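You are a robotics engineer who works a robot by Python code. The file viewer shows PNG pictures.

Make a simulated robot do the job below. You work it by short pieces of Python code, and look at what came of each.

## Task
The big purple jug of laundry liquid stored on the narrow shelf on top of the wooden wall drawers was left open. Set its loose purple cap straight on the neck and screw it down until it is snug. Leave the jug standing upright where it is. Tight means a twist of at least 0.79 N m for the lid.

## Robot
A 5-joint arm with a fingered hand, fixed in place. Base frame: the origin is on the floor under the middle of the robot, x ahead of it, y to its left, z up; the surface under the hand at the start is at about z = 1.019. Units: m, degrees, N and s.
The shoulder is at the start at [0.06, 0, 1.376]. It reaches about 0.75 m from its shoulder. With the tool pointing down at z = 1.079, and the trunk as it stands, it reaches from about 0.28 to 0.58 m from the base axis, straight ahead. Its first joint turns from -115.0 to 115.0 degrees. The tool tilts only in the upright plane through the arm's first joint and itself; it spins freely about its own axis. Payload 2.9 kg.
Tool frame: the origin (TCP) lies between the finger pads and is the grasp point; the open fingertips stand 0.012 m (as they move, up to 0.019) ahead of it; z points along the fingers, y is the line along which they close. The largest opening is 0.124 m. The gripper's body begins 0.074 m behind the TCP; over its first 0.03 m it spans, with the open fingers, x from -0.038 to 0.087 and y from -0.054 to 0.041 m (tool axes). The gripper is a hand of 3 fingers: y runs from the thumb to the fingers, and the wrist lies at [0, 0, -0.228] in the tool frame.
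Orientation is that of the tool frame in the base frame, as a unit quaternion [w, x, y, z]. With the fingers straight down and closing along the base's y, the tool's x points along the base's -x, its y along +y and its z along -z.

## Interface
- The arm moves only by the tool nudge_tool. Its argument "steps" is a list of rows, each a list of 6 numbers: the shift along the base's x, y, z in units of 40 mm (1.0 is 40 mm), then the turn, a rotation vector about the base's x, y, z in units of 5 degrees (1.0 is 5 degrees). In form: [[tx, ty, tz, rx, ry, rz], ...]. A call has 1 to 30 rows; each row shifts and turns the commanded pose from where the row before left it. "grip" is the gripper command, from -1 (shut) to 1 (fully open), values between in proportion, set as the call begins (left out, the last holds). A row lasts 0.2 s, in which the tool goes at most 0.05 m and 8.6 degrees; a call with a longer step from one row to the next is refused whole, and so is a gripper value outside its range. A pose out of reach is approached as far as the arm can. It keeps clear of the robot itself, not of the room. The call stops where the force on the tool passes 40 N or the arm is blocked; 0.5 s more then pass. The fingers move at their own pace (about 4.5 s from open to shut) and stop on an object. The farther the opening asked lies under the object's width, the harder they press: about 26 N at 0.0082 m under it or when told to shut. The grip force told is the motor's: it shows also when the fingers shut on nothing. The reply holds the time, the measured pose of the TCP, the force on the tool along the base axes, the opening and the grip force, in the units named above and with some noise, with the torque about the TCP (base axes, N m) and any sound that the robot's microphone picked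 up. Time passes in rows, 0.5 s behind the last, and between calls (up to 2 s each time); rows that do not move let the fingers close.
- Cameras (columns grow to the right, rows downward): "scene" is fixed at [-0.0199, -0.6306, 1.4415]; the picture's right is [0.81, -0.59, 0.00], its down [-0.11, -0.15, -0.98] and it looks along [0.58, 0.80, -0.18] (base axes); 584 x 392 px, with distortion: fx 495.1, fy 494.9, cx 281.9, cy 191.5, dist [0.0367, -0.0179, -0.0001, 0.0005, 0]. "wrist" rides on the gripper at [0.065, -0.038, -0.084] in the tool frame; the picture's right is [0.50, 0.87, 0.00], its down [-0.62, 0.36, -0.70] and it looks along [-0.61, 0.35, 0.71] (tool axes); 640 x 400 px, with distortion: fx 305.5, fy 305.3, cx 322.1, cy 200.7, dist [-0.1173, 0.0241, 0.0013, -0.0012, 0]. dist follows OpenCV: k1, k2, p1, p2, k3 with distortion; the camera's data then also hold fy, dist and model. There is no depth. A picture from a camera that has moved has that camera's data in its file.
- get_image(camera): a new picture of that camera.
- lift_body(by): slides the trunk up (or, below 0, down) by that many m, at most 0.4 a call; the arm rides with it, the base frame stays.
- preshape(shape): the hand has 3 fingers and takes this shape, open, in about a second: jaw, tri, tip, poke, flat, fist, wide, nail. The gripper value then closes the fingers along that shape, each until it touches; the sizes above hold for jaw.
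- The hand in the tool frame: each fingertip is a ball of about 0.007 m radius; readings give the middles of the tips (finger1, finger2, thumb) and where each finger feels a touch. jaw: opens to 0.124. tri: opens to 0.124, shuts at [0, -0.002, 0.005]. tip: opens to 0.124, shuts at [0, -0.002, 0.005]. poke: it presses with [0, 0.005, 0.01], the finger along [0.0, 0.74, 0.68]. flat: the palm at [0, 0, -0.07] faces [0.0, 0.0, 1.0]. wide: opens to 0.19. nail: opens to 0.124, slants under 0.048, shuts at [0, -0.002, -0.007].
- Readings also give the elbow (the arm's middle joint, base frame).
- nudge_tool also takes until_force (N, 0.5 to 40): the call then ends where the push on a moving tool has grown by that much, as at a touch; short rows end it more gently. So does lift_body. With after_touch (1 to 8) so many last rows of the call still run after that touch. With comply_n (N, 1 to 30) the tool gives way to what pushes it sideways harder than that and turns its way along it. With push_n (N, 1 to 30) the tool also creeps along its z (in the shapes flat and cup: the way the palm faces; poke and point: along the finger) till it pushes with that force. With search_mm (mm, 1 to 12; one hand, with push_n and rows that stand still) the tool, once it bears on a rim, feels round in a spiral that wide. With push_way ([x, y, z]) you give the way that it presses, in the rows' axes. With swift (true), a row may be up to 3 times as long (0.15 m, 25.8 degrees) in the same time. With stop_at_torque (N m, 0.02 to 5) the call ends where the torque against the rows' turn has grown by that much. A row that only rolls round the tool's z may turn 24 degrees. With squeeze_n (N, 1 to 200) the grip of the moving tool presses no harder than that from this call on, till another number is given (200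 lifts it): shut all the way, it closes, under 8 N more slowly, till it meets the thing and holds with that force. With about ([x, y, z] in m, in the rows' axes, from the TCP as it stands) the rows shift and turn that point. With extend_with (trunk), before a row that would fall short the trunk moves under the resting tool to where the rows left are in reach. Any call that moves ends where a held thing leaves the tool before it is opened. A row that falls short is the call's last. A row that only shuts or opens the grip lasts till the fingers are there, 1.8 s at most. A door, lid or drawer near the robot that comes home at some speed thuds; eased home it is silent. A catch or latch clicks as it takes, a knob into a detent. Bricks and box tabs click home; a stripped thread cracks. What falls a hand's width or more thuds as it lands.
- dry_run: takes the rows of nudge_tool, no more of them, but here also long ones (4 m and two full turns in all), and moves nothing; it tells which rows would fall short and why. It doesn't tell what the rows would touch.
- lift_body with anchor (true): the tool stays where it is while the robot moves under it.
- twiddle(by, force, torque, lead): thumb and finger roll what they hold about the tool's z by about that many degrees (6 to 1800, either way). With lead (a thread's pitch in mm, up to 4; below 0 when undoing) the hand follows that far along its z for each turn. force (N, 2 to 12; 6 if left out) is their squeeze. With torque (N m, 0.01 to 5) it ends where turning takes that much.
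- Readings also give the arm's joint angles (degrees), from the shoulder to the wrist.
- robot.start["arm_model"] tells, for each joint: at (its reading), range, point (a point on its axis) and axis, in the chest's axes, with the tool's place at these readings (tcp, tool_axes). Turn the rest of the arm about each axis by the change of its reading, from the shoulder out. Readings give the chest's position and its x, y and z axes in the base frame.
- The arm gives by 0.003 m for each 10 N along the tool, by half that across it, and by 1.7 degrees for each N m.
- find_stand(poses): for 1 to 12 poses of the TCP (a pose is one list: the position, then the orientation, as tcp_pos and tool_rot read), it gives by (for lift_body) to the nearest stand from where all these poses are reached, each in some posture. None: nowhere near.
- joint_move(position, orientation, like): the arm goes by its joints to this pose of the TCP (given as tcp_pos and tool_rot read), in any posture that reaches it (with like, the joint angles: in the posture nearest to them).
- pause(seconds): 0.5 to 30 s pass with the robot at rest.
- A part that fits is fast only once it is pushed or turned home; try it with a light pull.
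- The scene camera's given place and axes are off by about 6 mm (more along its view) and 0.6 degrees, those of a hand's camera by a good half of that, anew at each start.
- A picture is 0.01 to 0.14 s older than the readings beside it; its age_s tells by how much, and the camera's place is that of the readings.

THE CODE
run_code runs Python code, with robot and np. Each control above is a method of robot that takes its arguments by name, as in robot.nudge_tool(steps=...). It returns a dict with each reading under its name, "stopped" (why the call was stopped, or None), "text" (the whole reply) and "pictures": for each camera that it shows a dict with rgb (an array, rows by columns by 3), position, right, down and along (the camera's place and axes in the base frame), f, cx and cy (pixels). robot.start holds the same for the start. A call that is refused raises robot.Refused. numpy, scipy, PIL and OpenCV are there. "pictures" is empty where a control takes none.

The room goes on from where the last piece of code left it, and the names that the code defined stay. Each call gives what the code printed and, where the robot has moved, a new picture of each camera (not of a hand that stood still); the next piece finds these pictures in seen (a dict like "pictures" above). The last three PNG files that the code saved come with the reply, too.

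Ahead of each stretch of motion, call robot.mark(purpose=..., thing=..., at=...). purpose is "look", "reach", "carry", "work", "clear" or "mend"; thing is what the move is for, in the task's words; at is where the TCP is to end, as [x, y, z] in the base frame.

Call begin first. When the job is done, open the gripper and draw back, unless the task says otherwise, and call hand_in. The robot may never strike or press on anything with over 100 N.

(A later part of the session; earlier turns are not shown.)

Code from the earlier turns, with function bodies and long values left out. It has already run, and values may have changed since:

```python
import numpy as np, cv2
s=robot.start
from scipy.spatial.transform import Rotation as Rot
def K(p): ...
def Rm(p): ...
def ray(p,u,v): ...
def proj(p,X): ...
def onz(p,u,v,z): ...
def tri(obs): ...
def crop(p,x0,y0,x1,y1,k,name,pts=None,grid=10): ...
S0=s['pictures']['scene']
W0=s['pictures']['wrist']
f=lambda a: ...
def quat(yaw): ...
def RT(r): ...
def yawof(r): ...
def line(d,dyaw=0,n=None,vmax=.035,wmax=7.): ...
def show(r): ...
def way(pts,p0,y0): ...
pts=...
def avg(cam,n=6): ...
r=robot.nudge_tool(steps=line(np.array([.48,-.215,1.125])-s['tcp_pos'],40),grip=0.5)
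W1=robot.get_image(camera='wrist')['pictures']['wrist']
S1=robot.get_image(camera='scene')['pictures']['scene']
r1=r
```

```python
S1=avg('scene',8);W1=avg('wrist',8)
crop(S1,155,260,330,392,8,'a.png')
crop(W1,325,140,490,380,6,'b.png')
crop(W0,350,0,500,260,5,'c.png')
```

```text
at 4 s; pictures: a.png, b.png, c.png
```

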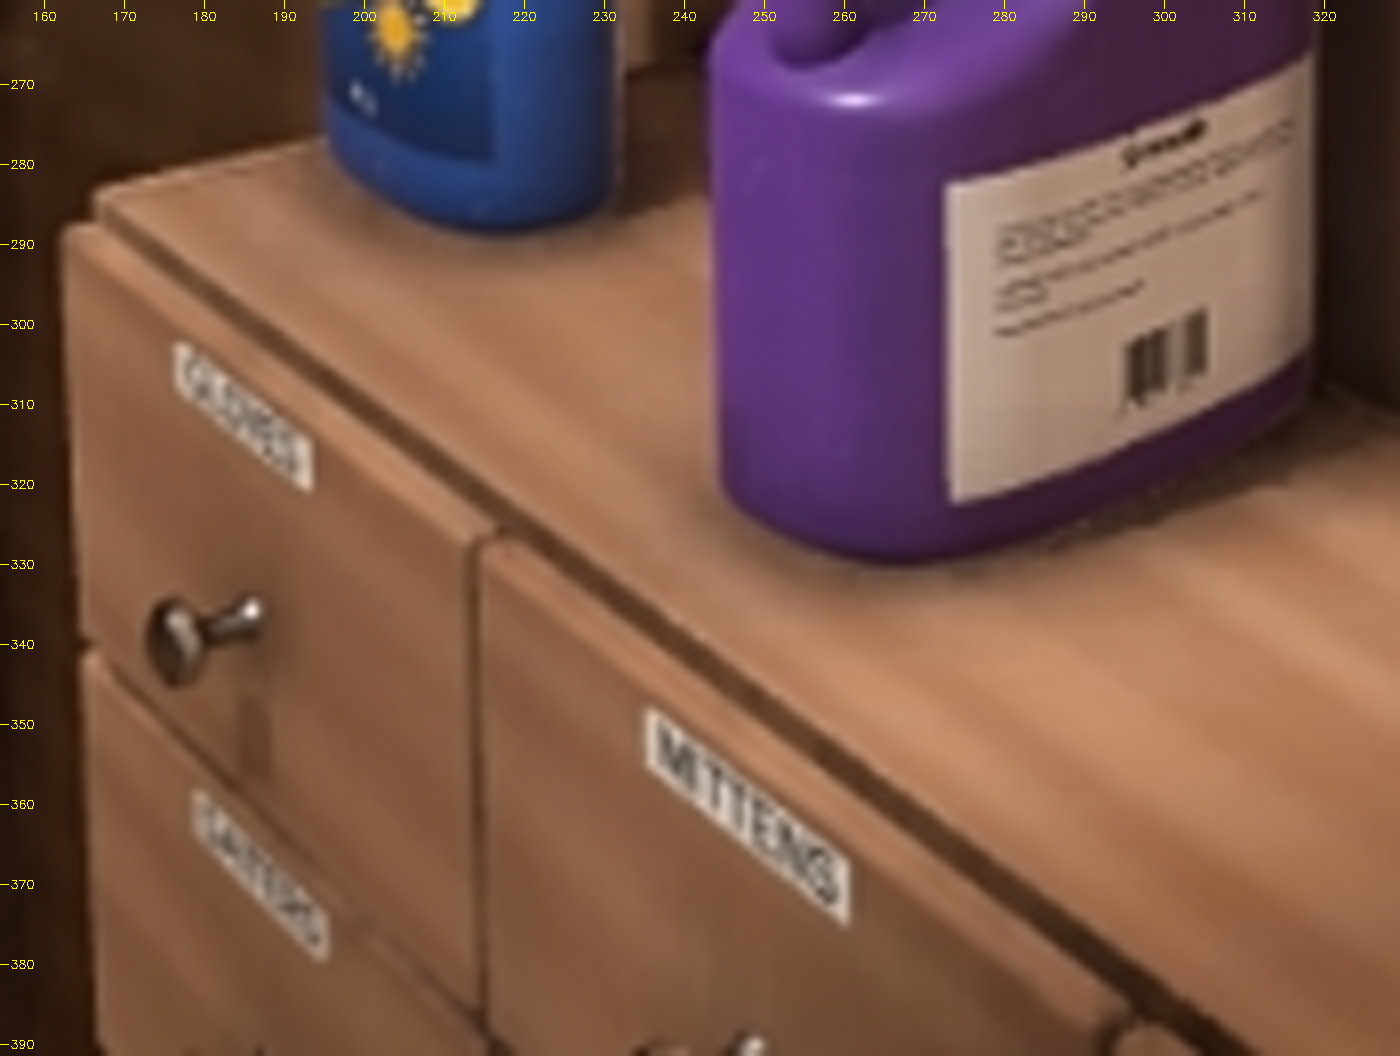

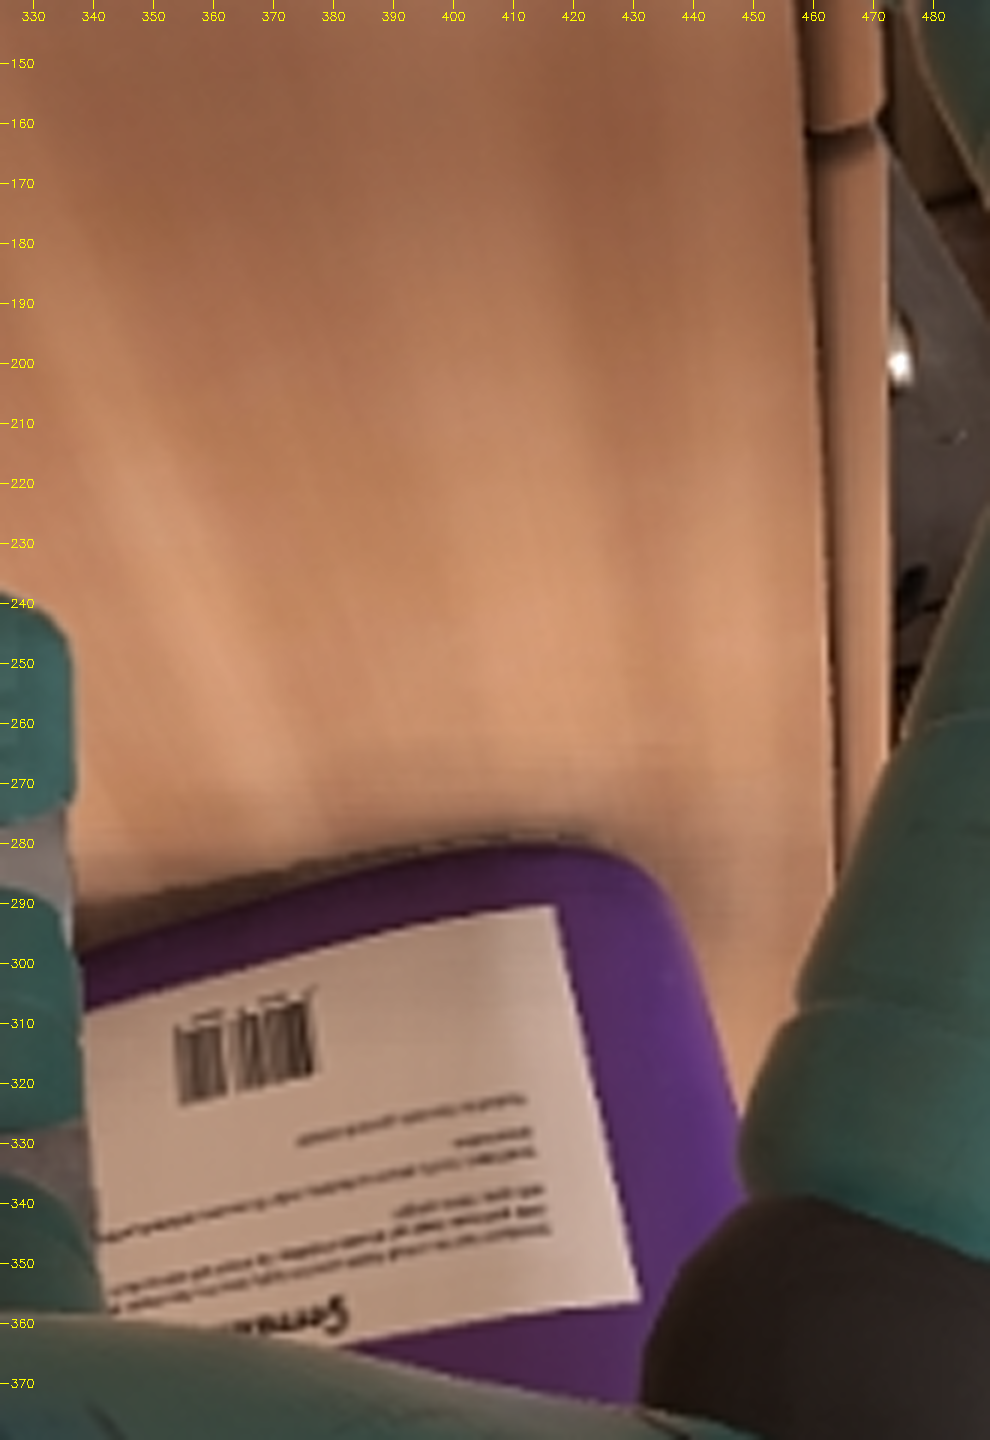

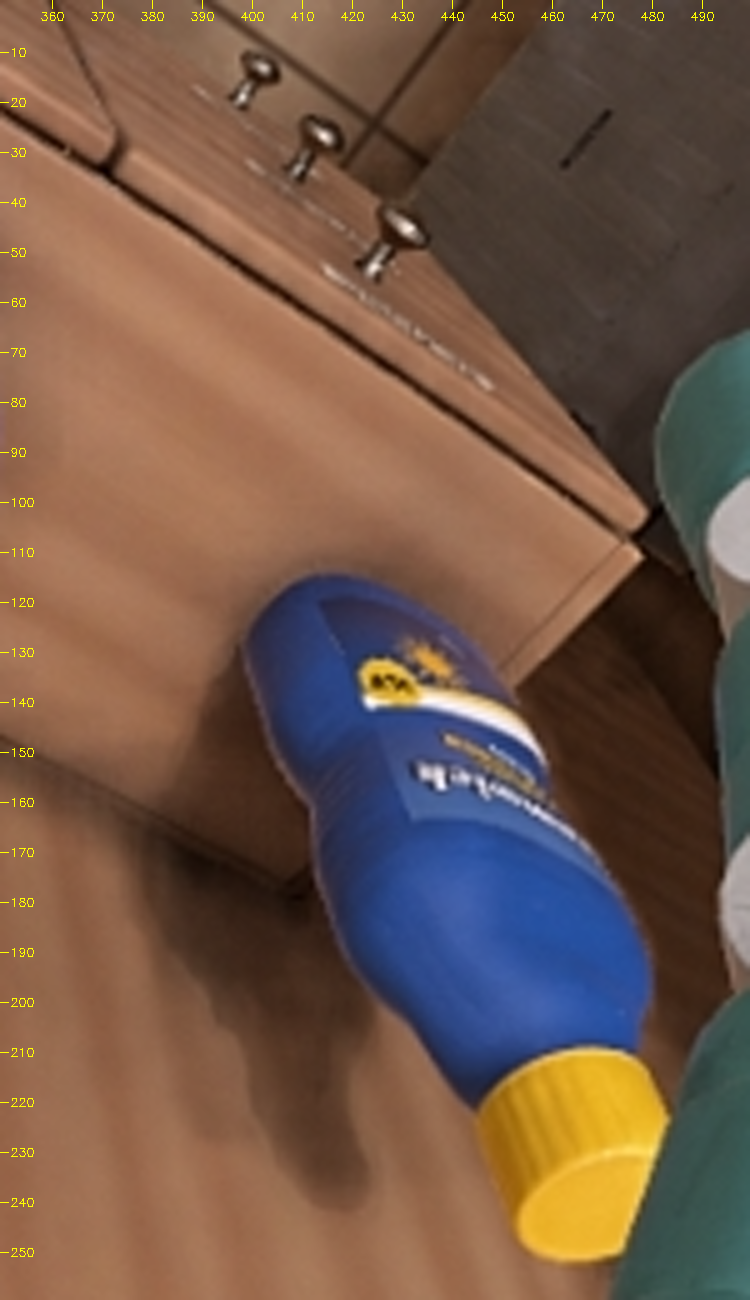

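```python
from scipy.optimize import least_squares
def cc(pts,k,x0,y0): return [(X/k+x0-.5,Y/k+y0-.5) for X,Y in pts]
def corr(p,e):
    q=dict(p);R=Rm(p);U,_,Vt=np.linalg.svd(R);R=U@Vt
    q['position']=np.array(p['position'])+R.T@e[:3]
    R2=Rot.from_rotvec(e[3:]).as_matrix().T@R
    q['right'],q['down'],q['along']=R2;return q
views={'S':S0,'W0':W0,'W1':W1}
PT=[{'S':(272.6,282.75),'W1':(431.3,356.3)},{'S':(273.25,322.5),'W1':(417,290.5)},{'S':(295,301.75),'W1':(377,318.8)},{'S':(305.5,297.75),'W1':(354.3,323.8)},
{'S':(176.4,339.75),'W0':(430.1,44.9)},{'S':(166.6,283.5),'W0':(478.3,110.1)},{'S':(204,263.25),'W0':(435.1,132.1)},{'S':(216.6,280.1),'W0':(413.1,119.7)}]
tips=lambda r:np.array(r['tcp_pos'])+RT(r).apply(r['fingertips'])
KN=[('S',tips(s)[0],(187.3,98.7),1.),('S',tips(s)[2],(257,98.3),1.2),('S',tips(r1)[0],(375.8,347.2),1.),('S',tips(r1)[2],(440.3,337.5),1.),
('W1',tips(r1)[1],(321.8,254),2.),('W0',tips(s)[1],(322,269),2.)]
EDGE={'S':[(217.6,323.9),(295.75,381.4),(170.75,287.25)],'W1':[(457,141.2),(462,239.5),(463.7,286.2)],'W0':[(349.5,23.1),(409.5,61.9),(473.5,106.9)]}
CIR=[{'S':[(268.5,188.1),(295.9,188.1),(282.4,185.8),(282.4,190.8)],'W0':cc([(360,555),(928,570),(650,782),(630,345),(478,380),(778,378),(430,710),(850,715)],12,250,130)},
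{'W1':cc([(100,470),(995,490),(550,926),(570,40),(190,222),(860,160),(870,800),(250,810)],8,260,0),'S':cc([(237,310),(755,370),(440,194),(320,218),(600,222),(700,280),(330,412),(400,444)],12,360,355)}]
C0=[[.505,.098,1.28,.025],[.47,-.225,1.055,.028]]
th=np.linspace(0,2*np.pi,181)
def circ(c,t=th): return np.c_[c[0]+c[3]*np.cos(t),c[1]+c[3]*np.sin(t),np.full(len(t),c[2])]
def cdist(p,c,uv):
    P=proj(p,circ(c));a=P[:-1];d=P[1:]-a;out=[]
    for q in uv:
        w=np.array(q)-a;t=np.clip((w*d).sum(1)/(d*d).sum(1),0,1);e=w-t[:,None]*d;D=np.linalg.norm(e,axis=1);i=D.argmin()
        out.append(D[i]*np.sign(d[i,0]*w[i,1]-d[i,1]*w[i,0]))
    return np.array(out)
def solve():
    wn=[k for k in views if k!='S']
    X0=[tri([(views[k],*uv) for k,uv in d.items()])[0] for d in PT]
    x0=np.r_[np.zeros(12),.393,0,1.019,np.ravel(C0),np.zeros(6*len(wn)),np.ravel(X0)]
    a=15+4*len(CIR);b=a+6*len(wn)
    def cams(x):
        V={'S':corr(views['S'],x[:6])}
        for i,k in enumerate(wn): V[k]=corr(views[k],x[6:12]+x[a+6*i:a+6*i+6])
        return V
    def res(x):
        V=cams(x);R=[x[:3]/[.004,.004,.007],x[3:6]/np.radians(.45),x[6:9]/[.002,.002,.004],x[9:12]/np.radians(.25),[(x[14]-1.019)/.002],x[a:b]/np.tile([.0005]*3+[.002]*3,len(wn))]
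        for i,d in enumerate(PT):
            for k,uv in d.items(): R.append((proj(V[k],x[b+3*i:b+3*i+3])[0]-uv)/.5)
        for k,X,uv,sg in KN: R.append((proj(V[k],X)[0]-uv)/sg)
        for k,l in EDGE.items():
            for uv in l:
                P=onz(V[k],*uv,x[14]);R.append([(P[0]-x[12]-x[13]*P[1])/.0015])
        for i,d in enumerate(CIR):
            for k,l in d.items(): R.append(cdist(V[k],x[15+4*i:19+4*i],l)/.6)
        return np.concatenate(R)
    o=least_squares(res,x0,x_scale=.002,diff_step=None);x=o.x;sd=np.sqrt(np.diag(np.linalg.inv(o.jac.T@o.jac)))
    print('cost',o.cost,len(o.fun)-len(x));print('S',x[:3],np.degrees(x[3:6]));print('W',x[6:9],np.degrees(x[9:12]),sd[6:9]);print('edge',x[12:15])
    for i in range(len(CIR)): print('circle',x[15+4*i:19+4*i],sd[15+4*i:19+4*i])
    print(x[b:].reshape(-1,3))
    return x,cams(x),o
x,V,o=solve()
print(np.round(o.fun,1))
for u,v in [(80,0),(820,330),(1230,535)]: print('wall',onz(V['W0'],f(u),f(v),x[14]))
for uv in cc([(10,10),(200,275),(550,705)],3,120,60): print('wall',onz(V['W1'],*uv,x[14]))
```

```text
cost 13.50870747911185 47
S [0.0028 0.0029 0.0023] [-0.3415  0.0841  0.159 ]
W [ 0.0007  0.0028 -0.0018] [-0.2171 -0.1389  0.1179] [0.0009 0.0009 0.0017]
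edge [0.399  0.0023 1.0165]
circle [0.5156 0.1039 1.2703 0.0261] [0.0014 0.0013 0.0012 0.0003]
circle [ 0.4689 -0.2312  1.061   0.0277] [0.001  0.0014 0.0013 0.0002]
[[0.4591 0.0552 1.113 ]
 [0.4588 0.0536 1.0384]
 [0.5104 0.0564 1.0631]
 [0.5388 0.061  1.0626]
 [0.3664 0.2731 0.9416]
 [0.4001 0.3987 1.0175]
 [0.4605 0.3232 1.0744]
 [0.4731 0.2921 1.0417]]
[ 0.7  0.7  0.3 -0.8  0.2  0.4  0.4  1.4 -0.4 -0.9 -0.6  0.5 -1.3 -0.6
  0.  -0.   0.2 -0.7  0.1  0.7  0.3 -0.  -0.6  0.4  0.1 -0.   0.  -0.
  0.  -0.  -0.2 -0.  -0.1  0.1  0.6 -0.   0.4  0.   0.3 -0.   0.2  0.3
  0.   0.2 -0.1 -1.1 -0.2 -0.8  0.3  0.6 -0.   0.4 -0.2 -0.3  0.  -0.2
  0.1  0.4  0.  -0.4  0.1  0.2 -0.7 -1.1  0.5  0.6 -0.7 -1.   0.3 -1.7
  0.3  0.3 -0.1  0.2  0.   0.7  0.1  0.1 -0.4 -0.1  0.1 -0.3 -0.5  0.3
  0.   0.2  0.1 -0.   0.7 -0.4  0.4 -1.  -0.   0.2  0.1  0.   1.2 -0.8
  1.  -0.   0.  -0.5  0.  -0.4 -0.4 -0.6]
wall [ 0.6002 -0.3504  1.0165]
wall [0.5948 0.0694 1.0165]
wall [0.5963 0.3973 1.0165]
wall [ 0.5977 -0.2677  1.0165]
wall [ 0.6014 -0.1923  1.0165]
wall [0.6031 0.0515 1.0165]
at 4 s; pictures: none, as the robot has not moved
```

```python
def rows_from(P,Y=None):
    P=np.array(P);D=np.diff(P,axis=0)/.04
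    dy=np.zeros(len(D)) if Y is None else np.diff(Y)/5
    return [[*map(float,d),0,0,float(y)] for d,y in zip(D,dy)]
ss=lambda t:(lambda t:t*t*(3-2*t))(np.clip(t,0,1))
cmd=np.array([.48,-.215,1.125]);tgt=np.array([.470,-.2305,1.044])
t=np.linspace(0,1,9)
P=np.c_[cmd[0]+(tgt[0]-cmd[0])*ss(t/.6),cmd[1]+(tgt[1]-cmd[1])*ss(t/.6),cmd[2]+(tgt[2]-cmd[2])*ss(t)]
robot.mark(purpose='reach',thing='purple cap',at=list(tgt))
r=robot.nudge_tool(steps=rows_from(P),grip=0.27);show(r);r2=r;cmd=tgt
W2=avg('wrist',6);S2=avg('scene',6)
crop(W2,180,60,470,290,4,'a.png',pts=proj(corr(W2,x[6:12]),np.r_[circ(x[19:23]),circ([x[19],x[20],1.0165,x[22]])]),grid=20)
```

```text
t: 6.3
tcp_pos: [0.4676, -0.2304, 1.0446]
tool_rot: [-0.001, -0.341, 0.94, 0.001]
contact_force: [0.2, 0.2, 0.5]
moment: [-0.04, 0.01, -0.03]
opening: 0.0785
gripper_force: 0.0
shape: jaw
fingertips: [[0.0399, 0.0226, 0.0051], [-0.04, 0.0234, 0.0046], [0.0001, -0.0459, 0.006]]
joint angles: [29.5, 75.3, 0.0, 62.6, 0.0, 42.3, -159.4]
elbow: [0.315, -0.144, 1.4215]
joints allow a turn about the tool's z of: [330.0, -10.0]
trunk travel left (down, up): [-0.917, 0.073]
chest position: [0.0014, 0.0005, 1.3755]
chest axes: [[1.0, 0.0, -0.0011], [0.0, 1.0, 0.0], [0.0011, 0.0, 1.0]]
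stopped None yaw 39.9 z axis [-0.0026  0.0012 -1.    ]
at 6 s; pictures: scene, wrist, a.png
```

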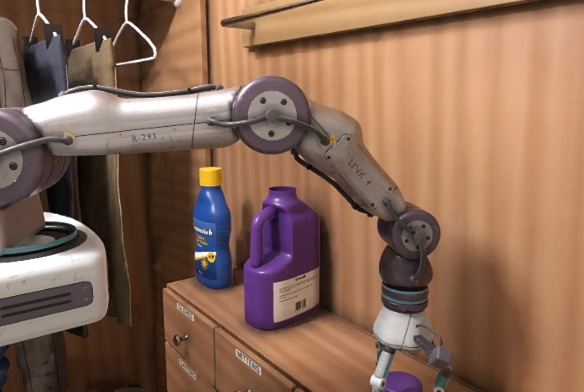

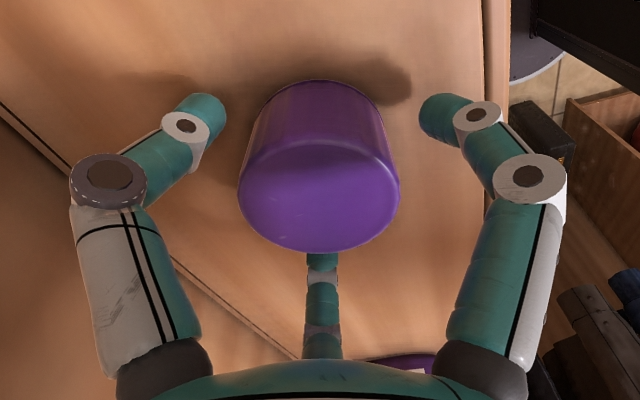

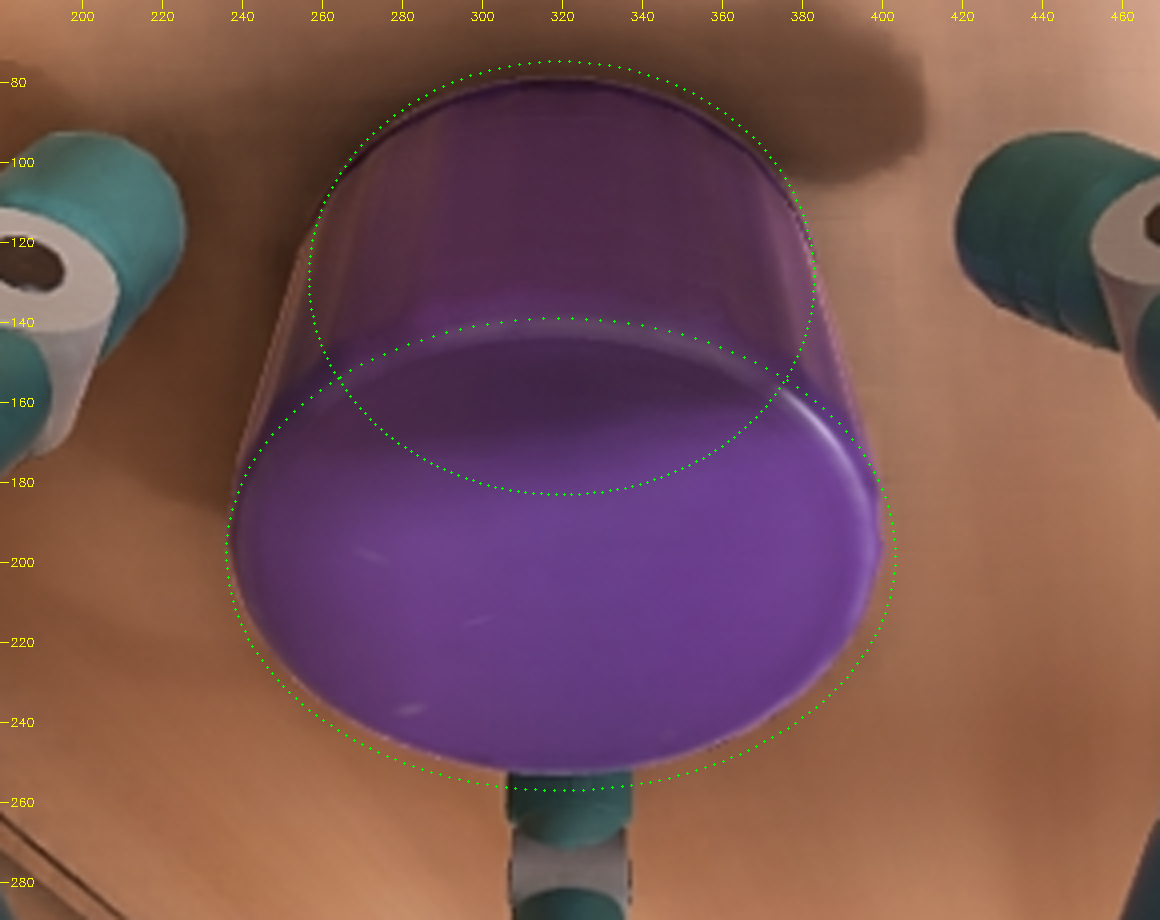

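```python
crop(S2,195,0,345,70,10,'a.png')
crop(S1,280,30,470,260,5,'b.png',pts=proj(V['S'],np.array(r1['tcp_pos'])+RT(r1).apply([[0,0,-.228]])))
crop(S0,195,0,345,70,10,'c.png')
```

```text
at 6 s; pictures: a.png, b.png, c.png
```

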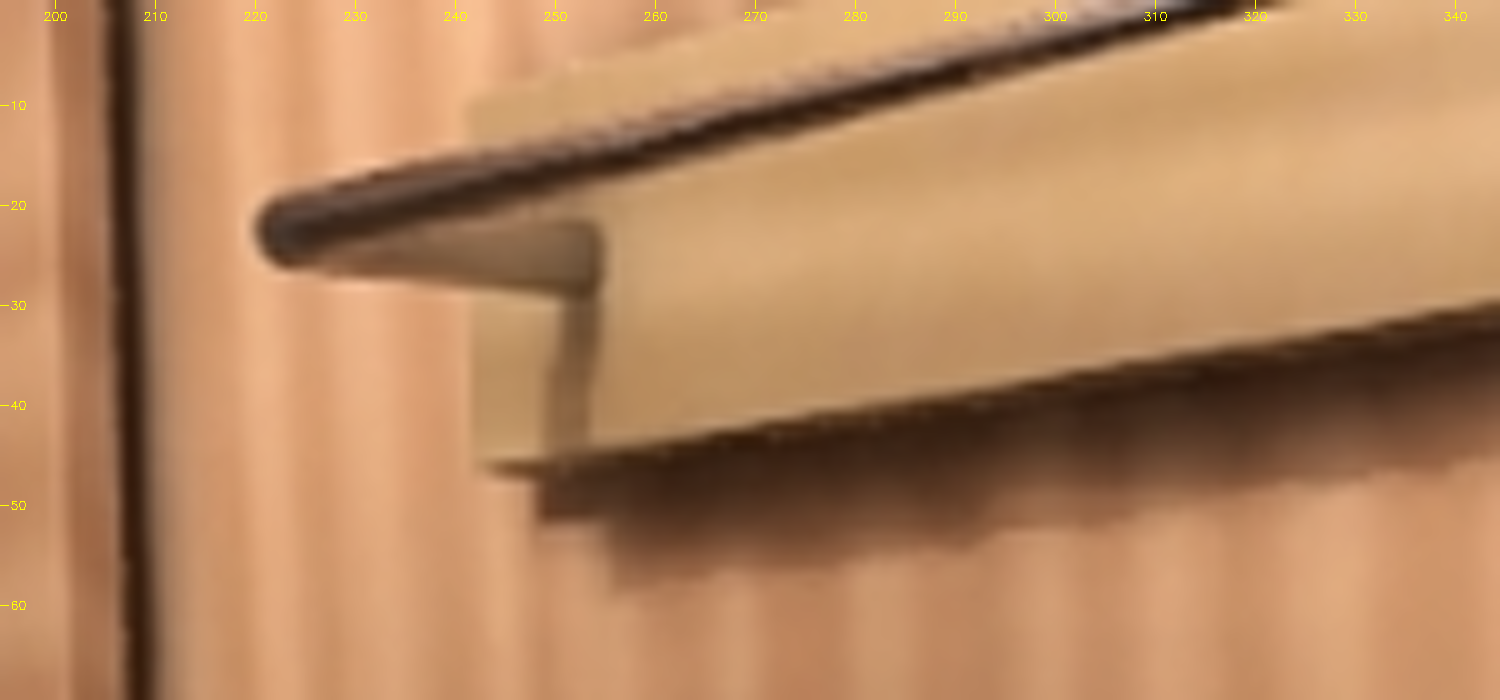

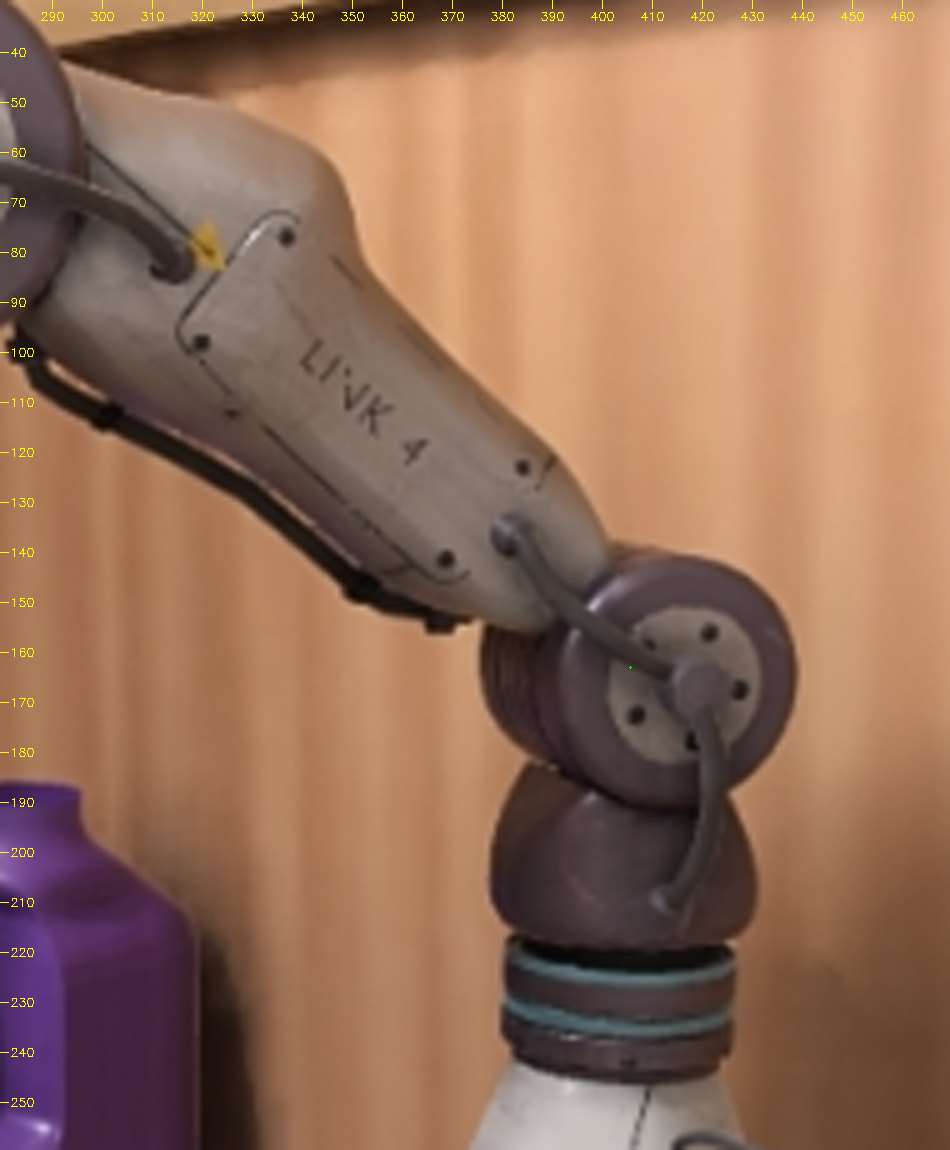

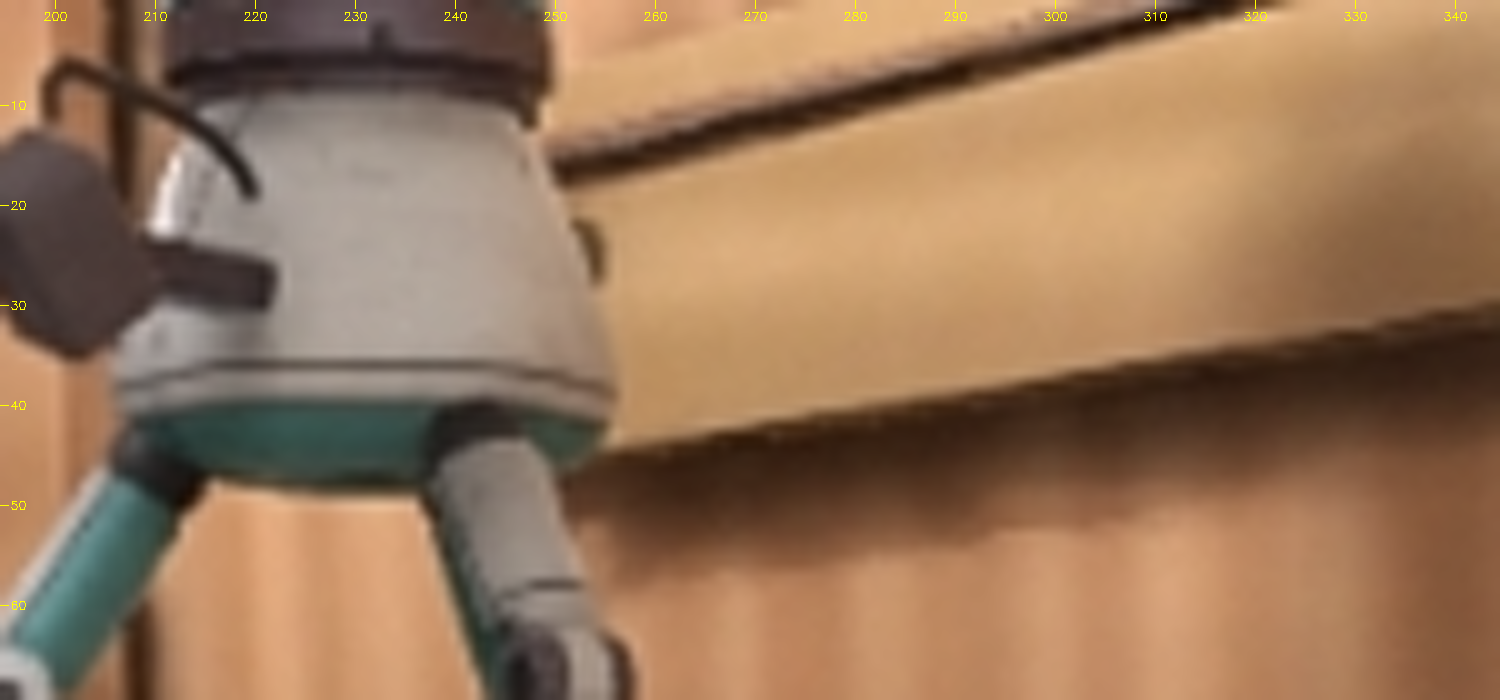

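```python
for xb in (.575,.585,.595):
    o_,d=ray(V['S'],252,25);B=o_+d*(xb-o_[0])/d[0]
    o_,d=ray(V['S'],223.3,22.5);E=o_+d*(B[1]-o_[1])/d[1]
    o_,d=ray(V['S'],300,2.8);E2=o_+d*(E[0]-o_[0])/d[0]
    o_,d=ray(V['S'],243,45.5);L=o_+d*(xb-o_[0])/d[0]
    print(B,E,E2,'rail radius',3.6/495*np.dot(E-o_,V['S']['along']),'board low edge',L)
wp=np.array(r1['tcp_pos'])+[0,0,.228];print('wrist radius',25/495*(np.dot(wp-o_,V['S']['along'])-.03))
views['W2']=W2
CIR[1]['W2']=cc([(232,520),(883,520),(560,775),(555,322),(320,700),(800,700),(420,752),(700,754)],4,180,60)
x,V,o=solve()
print(onz(V['W2'],319,79,x[14]))
```

```text
[0.575  0.2925 1.5859] [0.5061 0.2925 1.5853] [0.5061 0.04   1.5869] rail radius 0.007330191619035936 board low edge [0.575  0.33   1.5475]
[0.585  0.3081 1.5884] [0.515  0.3081 1.5878] [0.515  0.0513 1.5894] rail radius 0.0074540884897316435 board low edge [0.585  0.3462 1.5493]
[0.595  0.3237 1.5909] [0.5238 0.3237 1.5903] [0.5238 0.0627 1.5919] rail radius 0.007577985360427352 board low edge [0.595  0.3625 1.5512]
wrist radius 0.03038496416709019
cost 24.32702980871253 55
S [0.0018 0.0047 0.0013] [-0.1971  0.1655  0.2036]
W [ 0.0007  0.0024 -0.0028] [-0.4358 -0.1825  0.052 ] [0.0009 0.0008 0.0017]
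edge [0.3993 0.0045 1.0166]
circle [0.5161 0.104  1.2707 0.0262] [0.0014 0.0013 0.0012 0.0003]
circle [ 0.4693 -0.2308  1.0599  0.0277] [0.001  0.0013 0.0012 0.0002]
[[0.4592 0.055  1.1136]
 [0.4591 0.0539 1.0388]
 [0.5106 0.0564 1.0638]
 [0.539  0.0608 1.0634]
 [0.3672 0.2734 0.9422]
 [0.4007 0.3987 1.0187]
 [0.4611 0.3234 1.0754]
 [0.4738 0.2924 1.0425]]
[ 0.4602 -0.2559  1.0166]
at 6 s; pictures: none, as the robot has not moved
```

```python
tgt=np.array([.4705,-.2305,1.040])
robot.mark(purpose='reach',thing='purple cap',at=list(tgt))
r=robot.nudge_tool(steps=rows_from([cmd,tgt])+[[0]*6]*2,grip=-1);show(r);cmd=tgt;r3=r
W3=avg('wrist',4)
```

```text
t: 7.4
tcp_pos: [0.4694, -0.2302, 1.0411]
tool_rot: [-0.001, -0.341, 0.94, 0.0]
contact_force: [-0.4, -1.3, 0.3]
mean force: [0.0, -0.23, -0.11]
moment: [0.04, 0.01, 0.01]
opening: 0.0555
gripper_force: 0.0
shape: jaw
fingertips: [[0.0313, 0.0189, 0.0056], [-0.0309, 0.0178, 0.0051], [0.0002, -0.0339, 0.0049]]
joint angles: [29.5, 76.1, 0.0, 61.7, 0.0, 42.3, -159.4]
elbow: [0.3161, -0.1453, 1.4164]
joints allow a turn about the tool's z of: [330.0, -10.0]
trunk travel left (down, up): [-0.917, 0.073]
chest position: [0.0013, 0.0005, 1.3755]
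chest axes: [[1.0, 0.0, -0.001], [0.0, 1.0, 0.0], [0.001, 0.0, 1.0]]
stopped None yaw 39.9 z axis [-0.0019 -0.0007 -1.    ]
at 7 s; pictures: scene, wrist
```

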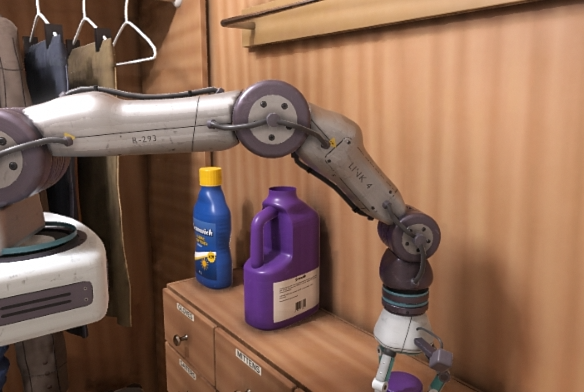

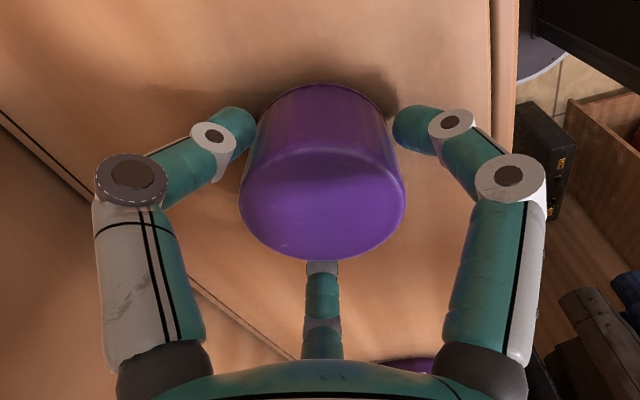

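```python
r=robot.nudge_tool(steps=[[0]*6]);show(r);r3=r
W3=avg('wrist',4)
def bez(C,n,ease=True):
    from math import comb
    C=np.array(C,float);m=len(C)-1;u=np.linspace(0,1,400)
    B=sum(comb(m,i)*(u**i*(1-u)**(m-i))[:,None]*C[i] for i in range(m+1))
    L=np.r_[0,np.cumsum(np.linalg.norm(np.diff(B,axis=0),axis=1))]
    t=(np.arange(n)+.5)/n;w=np.minimum(1,np.minimum(t,1-t)/.22);sx=np.r_[0,np.cumsum(w)]/w.sum()*L[-1]
    return np.c_[[np.interp(sx,L,B[:,k]) for k in range(3)]].T
if r['gripper_force']>15 and r['opening']>.045:
    tgt=np.array([.506,.035,1.302])
    P=bez([cmd,cmd+[0,0,.16],[.485,-.13,1.305],tgt],18)
    Y=40+40*(P[:,1]-cmd[1])/(tgt[1]-cmd[1])
    rows=rows_from(P,Y);d=robot.dry_run(steps=rows)['text'];print(d)
    if d.startswith('every row'):
        robot.mark(purpose='carry',thing='purple cap',at=[.516,.104,1.29])
        r=robot.nudge_tool(steps=rows);show(r);cmd=tgt;r4=r
        W4=avg('wrist',8);S4=avg('scene',8)
```

```text
t: 8.1
tcp_pos: [0.4694, -0.2302, 1.0411]
tool_rot: [-0.001, -0.341, 0.94, 0.0]
contact_force: [0.3, -0.1, -0.2]
mean force: [-0.03, -0.23, -0.08]
moment: [0.0, -0.02, -0.01]
opening: 0.0512
gripper_force: 26.3
shape: jaw
fingertips: [[0.0284, 0.0161, 0.0043], [-0.0274, 0.016, 0.0054], [0.0007, -0.0308, 0.005]]
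touch: [[0.0249, 0.0136, 0.0044], [-0.0258, 0.0148, 0.0048], [-0.0005, -0.0281, 0.0054]]
joint angles: [29.5, 76.1, 0.0, 61.7, 0.0, 42.3, -159.4]
elbow: [0.3161, -0.1453, 1.4164]
joints allow a turn about the tool's z of: [330.0, -10.0]
trunk travel left (down, up): [-0.917, 0.073]
chest position: [0.0014, 0.0005, 1.3755]
chest axes: [[1.0, 0.0, -0.0011], [0.0, 1.0, 0.0], [0.0011, 0.0, 1.0]]
stopped None yaw 39.9 z axis [-0.0019 -0.0007 -1.    ]
every row is in reach
fingertips at the last pose, as now bent (base frame): [[0.484, 0.009, 1.299], [0.494, 0.065, 1.298], [0.536, 0.029, 1.298]]
t: 12.9
tcp_pos: [0.5053, 0.0342, 1.3029]
tool_rot: [-0.001, -0.643, 0.765, -0.001]
contact_force: [-0.7, -0.7, -0.9]
moment: [-0.03, -0.01, 0.0]
opening: 0.0511
gripper_force: 25.1
shape: jaw
fingertips: [[0.0284, 0.0161, 0.0043], [-0.0288, 0.0168, 0.0038], [0.0001, -0.0316, 0.0044]]
touch: [[0.0242, 0.0143, 0.0039], [-0.0254, 0.0142, 0.0044], [-0.0006, -0.0282, 0.0042]]
joint angles: [-4.2, 41.8, 0.0, 67.3, 0.0, 71.0, -165.9]
elbow: [0.2821, 0.0157, 1.5756]
joints allow a turn about the tool's z of: [330.0, 0.0]
trunk travel left (down, up): [-0.917, 0.073]
chest position: [0.0021, 0.0012, 1.3758]
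chest axes: [[1.0, 0.0, -0.001], [0.0, 1.0, -0.0012], [0.001, 0.0012, 1.0]]
stopped None yaw 80.1 z axis [-0.0002 -0.0028 -1.    ]
at 13 s; pictures: scene, wrist
```

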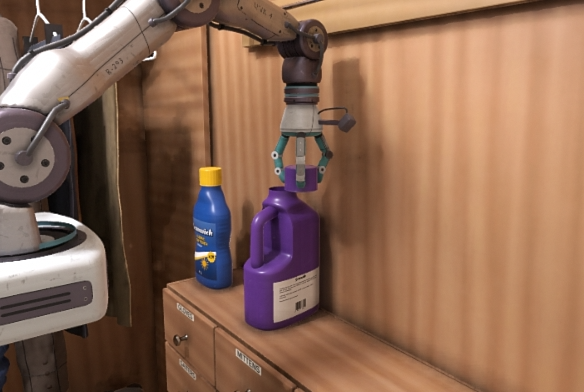

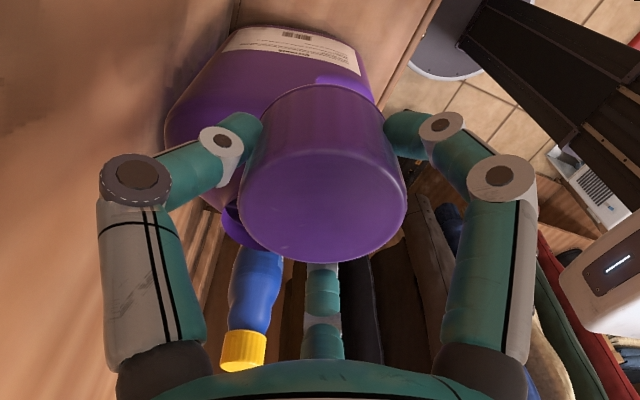

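```python
W4c=corr(W4,x[6:12])
Wb=dict(W4);Wb['rgb']=(255*(W4['rgb']/255.)**.6).astype(np.uint8)
crop(Wb,205,185,305,275,11,'a.png',pts=proj(W4c,circ(x[15:19],th[::3])))
crop(W4,210,15,380,100,8,'b.png',pts=proj(W4c,x[-24:].reshape(-1,3)[:4]))
T=np.array(r4['tcp_pos'])
crop(S4,255,140,345,215,13,'c.png',pts=proj(V['S'],np.r_[circ([T[0],T[1],T[2]-.023,.028],th[::4]),circ([T[0],T[1],T[2]+.018,.028],th[::4])]))
```

```text
at 13 s; pictures: a.png, b.png, c.png
```

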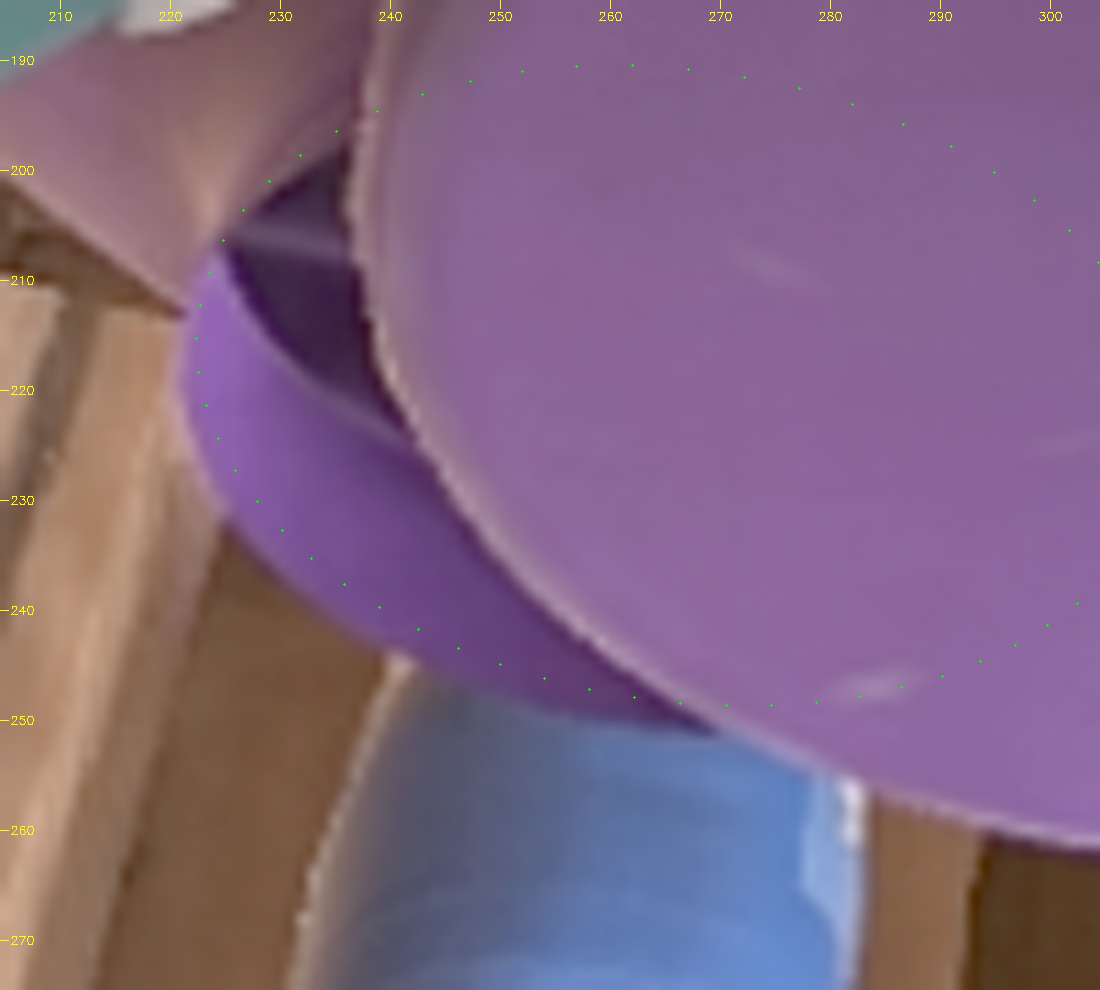

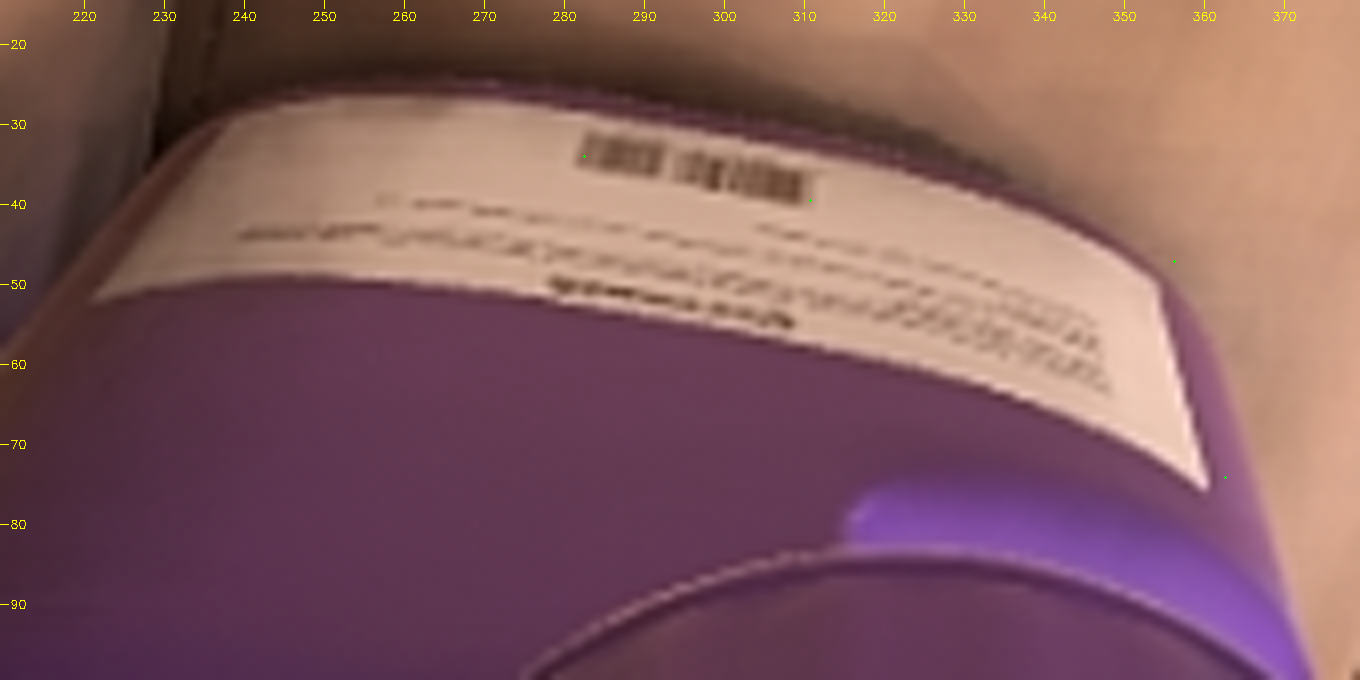

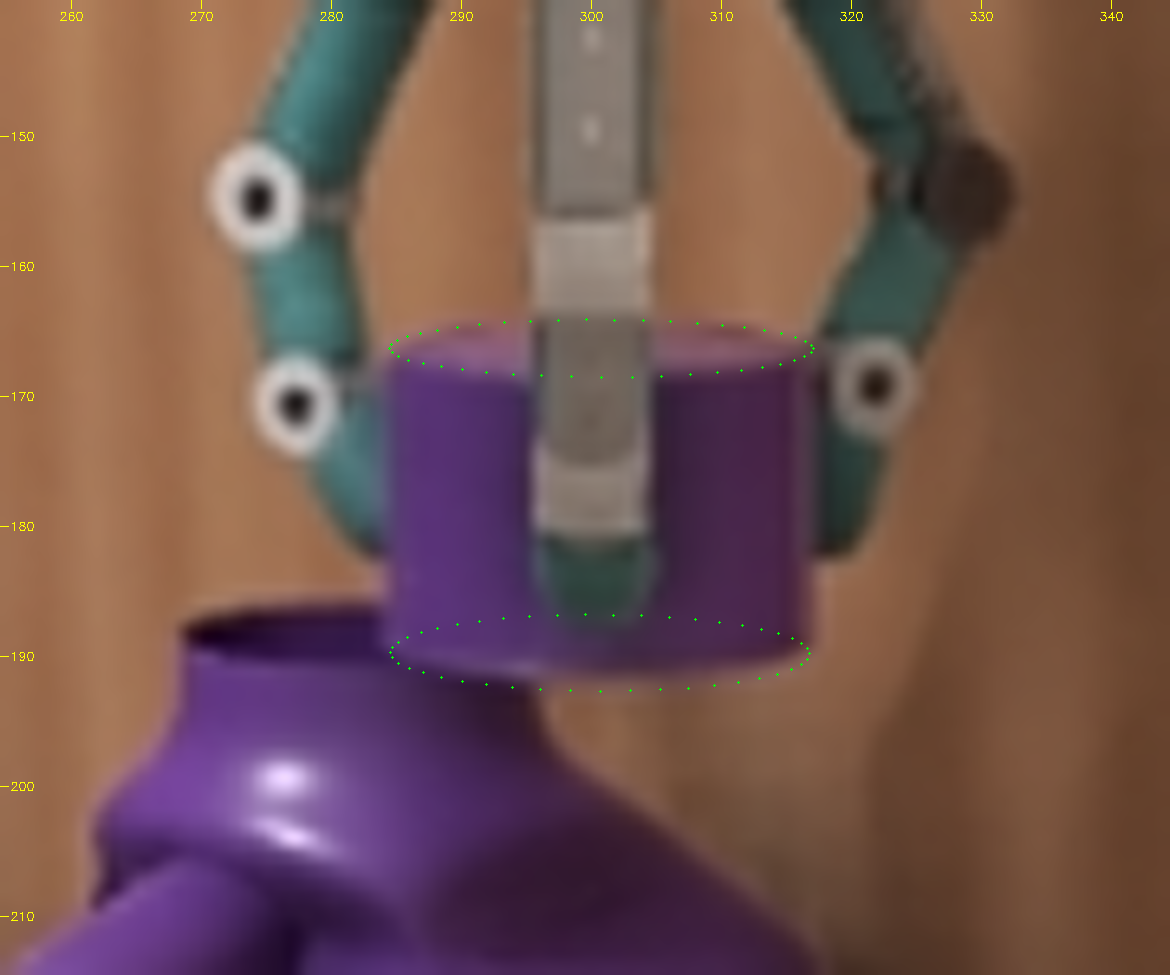

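```python
views['W4']=W4
for i,uv in enumerate(cc([(1210,493),(1159,280),(812,210),(574,165)],8,210,15)): PT[i]['W4']=uv
CIR[0]['W4']=cc([(178,375),(186,312),(226,520),(300,595),(400,655),(550,716),(700,736),(340,148),(250,208)],11,205,185)
# held cap: bottom rim and top
CIR=CIR[:2]+[{'W4':cc([(522,672),(700,575),(900,545),(1100,575),(1290,675)],8,210,15),'S':cc([(384,644),(817,644),(600,682),(480,675),(720,675)],13,255,140)}]
C0=C0[:2]+[[T[0],T[1],T[2]-.022,.0285]]
KN=KN[:6]+[('S',T+[0,0,-.002],(300.7,177.6),np.array([.3,1.]))]
x,V,o=solve();print(T, 'neck - cap',x[15:18]-x[23:26])
```

```text
cost 61.67597136915729 80
S [0.002  0.0061 0.0004] [-0.0858  0.1322  0.1995]
W [ 0.0009  0.0019 -0.0032] [-0.4959 -0.1198  0.1379] [0.0008 0.0007 0.0012]
edge [0.399  0.0058 1.0167]
circle [0.5163 0.1048 1.2709 0.0265] [0.0007 0.0009 0.0008 0.0003]
circle [ 0.4689 -0.2311  1.06    0.0278] [0.0009 0.0011 0.0011 0.0002]
circle [0.5036 0.0387 1.2741 0.0317] [0.0008 0.0016 0.001  0.0012]
[[0.4593 0.0558 1.1137]
 [0.4593 0.0555 1.0384]
 [0.5098 0.0556 1.0645]
 [0.5391 0.0606 1.0637]
 [0.3675 0.2754 0.9419]
 [0.401  0.4009 1.0187]
 [0.4614 0.3251 1.0755]
 [0.4742 0.2941 1.0425]]
[0.5053 0.0342 1.3029] neck - cap [ 0.0127  0.066  -0.0032]
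at 13 s; pictures: none, as the robot has not moved
```

```python
_cd=cdist
EXT={id(CIR[0]['S']):(268.4,295.9),id(CIR[2]['S']):(284.0,317.3)}
def cdist(p,c,uv):
    out=_cd(p,c,uv)
    if id(uv) in EXT:
        P=proj(p,circ(c));out=np.r_[out,(P[:,0].min()-EXT[id(uv)][0])*3,(P[:,0].max()-EXT[id(uv)][1])*3]
    return out
KN[4]=KN[4][:3]+(np.array([1.,5.]),);KN[5]=KN[5][:3]+(np.array([1.,5.]),)
CIR[1]['W1']=cc([(100,470),(995,490),(550,926),(870,800),(250,810)],8,260,0)
CIR[1]['W2']=cc([(232,520),(883,520),(560,775),(320,700),(800,700),(420,752),(700,754)],4,180,60)
x,V,o=solve();print(T, 'neck - cap',x[15:18]-x[23:26]);print(np.round(o.fun,1))
crop(W4,200,60,440,280,5,'a.png',pts=proj(V['W4'],np.r_[circ([T[0],T[1],T[2]-.022,.0288],th[::2]),circ([T[0],T[1],T[2]+.018,.028],th[::2]),circ(x[15:19],th[::2])]),grid=20)
```

```text
cost 66.6621817965266 80
S [ 0.0004  0.0053 -0.0006] [-0.1202  0.2306  0.1591]
W [ 0.0008  0.0021 -0.0033] [-0.3959 -0.0707  0.1606] [0.0007 0.0007 0.0011]
edge [0.3986 0.0065 1.0169]
circle [0.5163 0.1043 1.2709 0.0262] [0.0006 0.0008 0.0009 0.0002]
circle [ 0.4687 -0.2313  1.06    0.0277] [0.0007 0.001  0.0011 0.0002]
circle [0.5048 0.0347 1.2759 0.0289] [0.0005 0.0008 0.0009 0.0002]
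[[0.459  0.055  1.1139]
 [0.4589 0.0545 1.0387]
 [0.5094 0.0548 1.0647]
 [0.5387 0.0598 1.0638]
 [0.3674 0.2748 0.9418]
 [0.401  0.4004 1.0186]
 [0.4614 0.3246 1.0755]
 [0.4741 0.2935 1.0426]]
[0.5053 0.0342 1.3029] neck - cap [ 0.0115  0.0696 -0.0051]
[ 0.1  1.3 -0.1 -0.3  0.5  0.4  0.4  1.  -0.8 -1.6 -0.3  0.6 -1.1 -1.3
  0.5  0.1 -0.4 -0.9  0.4  0.6  0.3  0.6 -0.3 -0.1  0.1  0.2  1.1 -0.6
 -0.5 -0.  -0.1  0.5 -1.6 -0.2  0.5  0.9 -0.   0.2 -0.1 -0.5 -0.2  0.5
  0.4 -0.4 -0.2 -0.5 -0.1  0.3  0.   0.3  0.5  0.9  0.3 -0.6 -0.3  0.5
  0.3 -0.3  0.1  0.3  0.4  0.4  0.   0.3 -0.1 -1.2 -0.2 -0.9  0.3  0.5
 -0.   0.4 -0.2 -0.3  0.  -0.2  0.1  1.1  0.8 -0.   0.7  0.5 -1.2 -1.2
 -0.   1.2 -0.2 -1.7 -0.1  0.7  0.4 -1.7  0.1  0.5  0.2  0.1 -0.4  1.1
  0.3 -0.1  0.1 -0.   0.6 -0.6 -0.8  1.8 -0.3  0.3  0.   0.6  0.5  0.3
  0.8 -0.5 -0.2  0.   0.3  0.1 -0.5  0.5  0.5  0.7  0.7  1.1 -0.2 -0.3
  1.2 -0.9  1.1 -0.1  0.4 -0.1  0.4 -0.1 -0.6 -0.7  0.2 -0.6 -0.1 -0.7
  0.  -0.5  0.6  0.6 -0.6 -1.5 -0.8  1.5  3.8  4.3 -4.6 -2.9 -2.7 -0.7
 -1.1]
at 13 s; pictures: a.png
```

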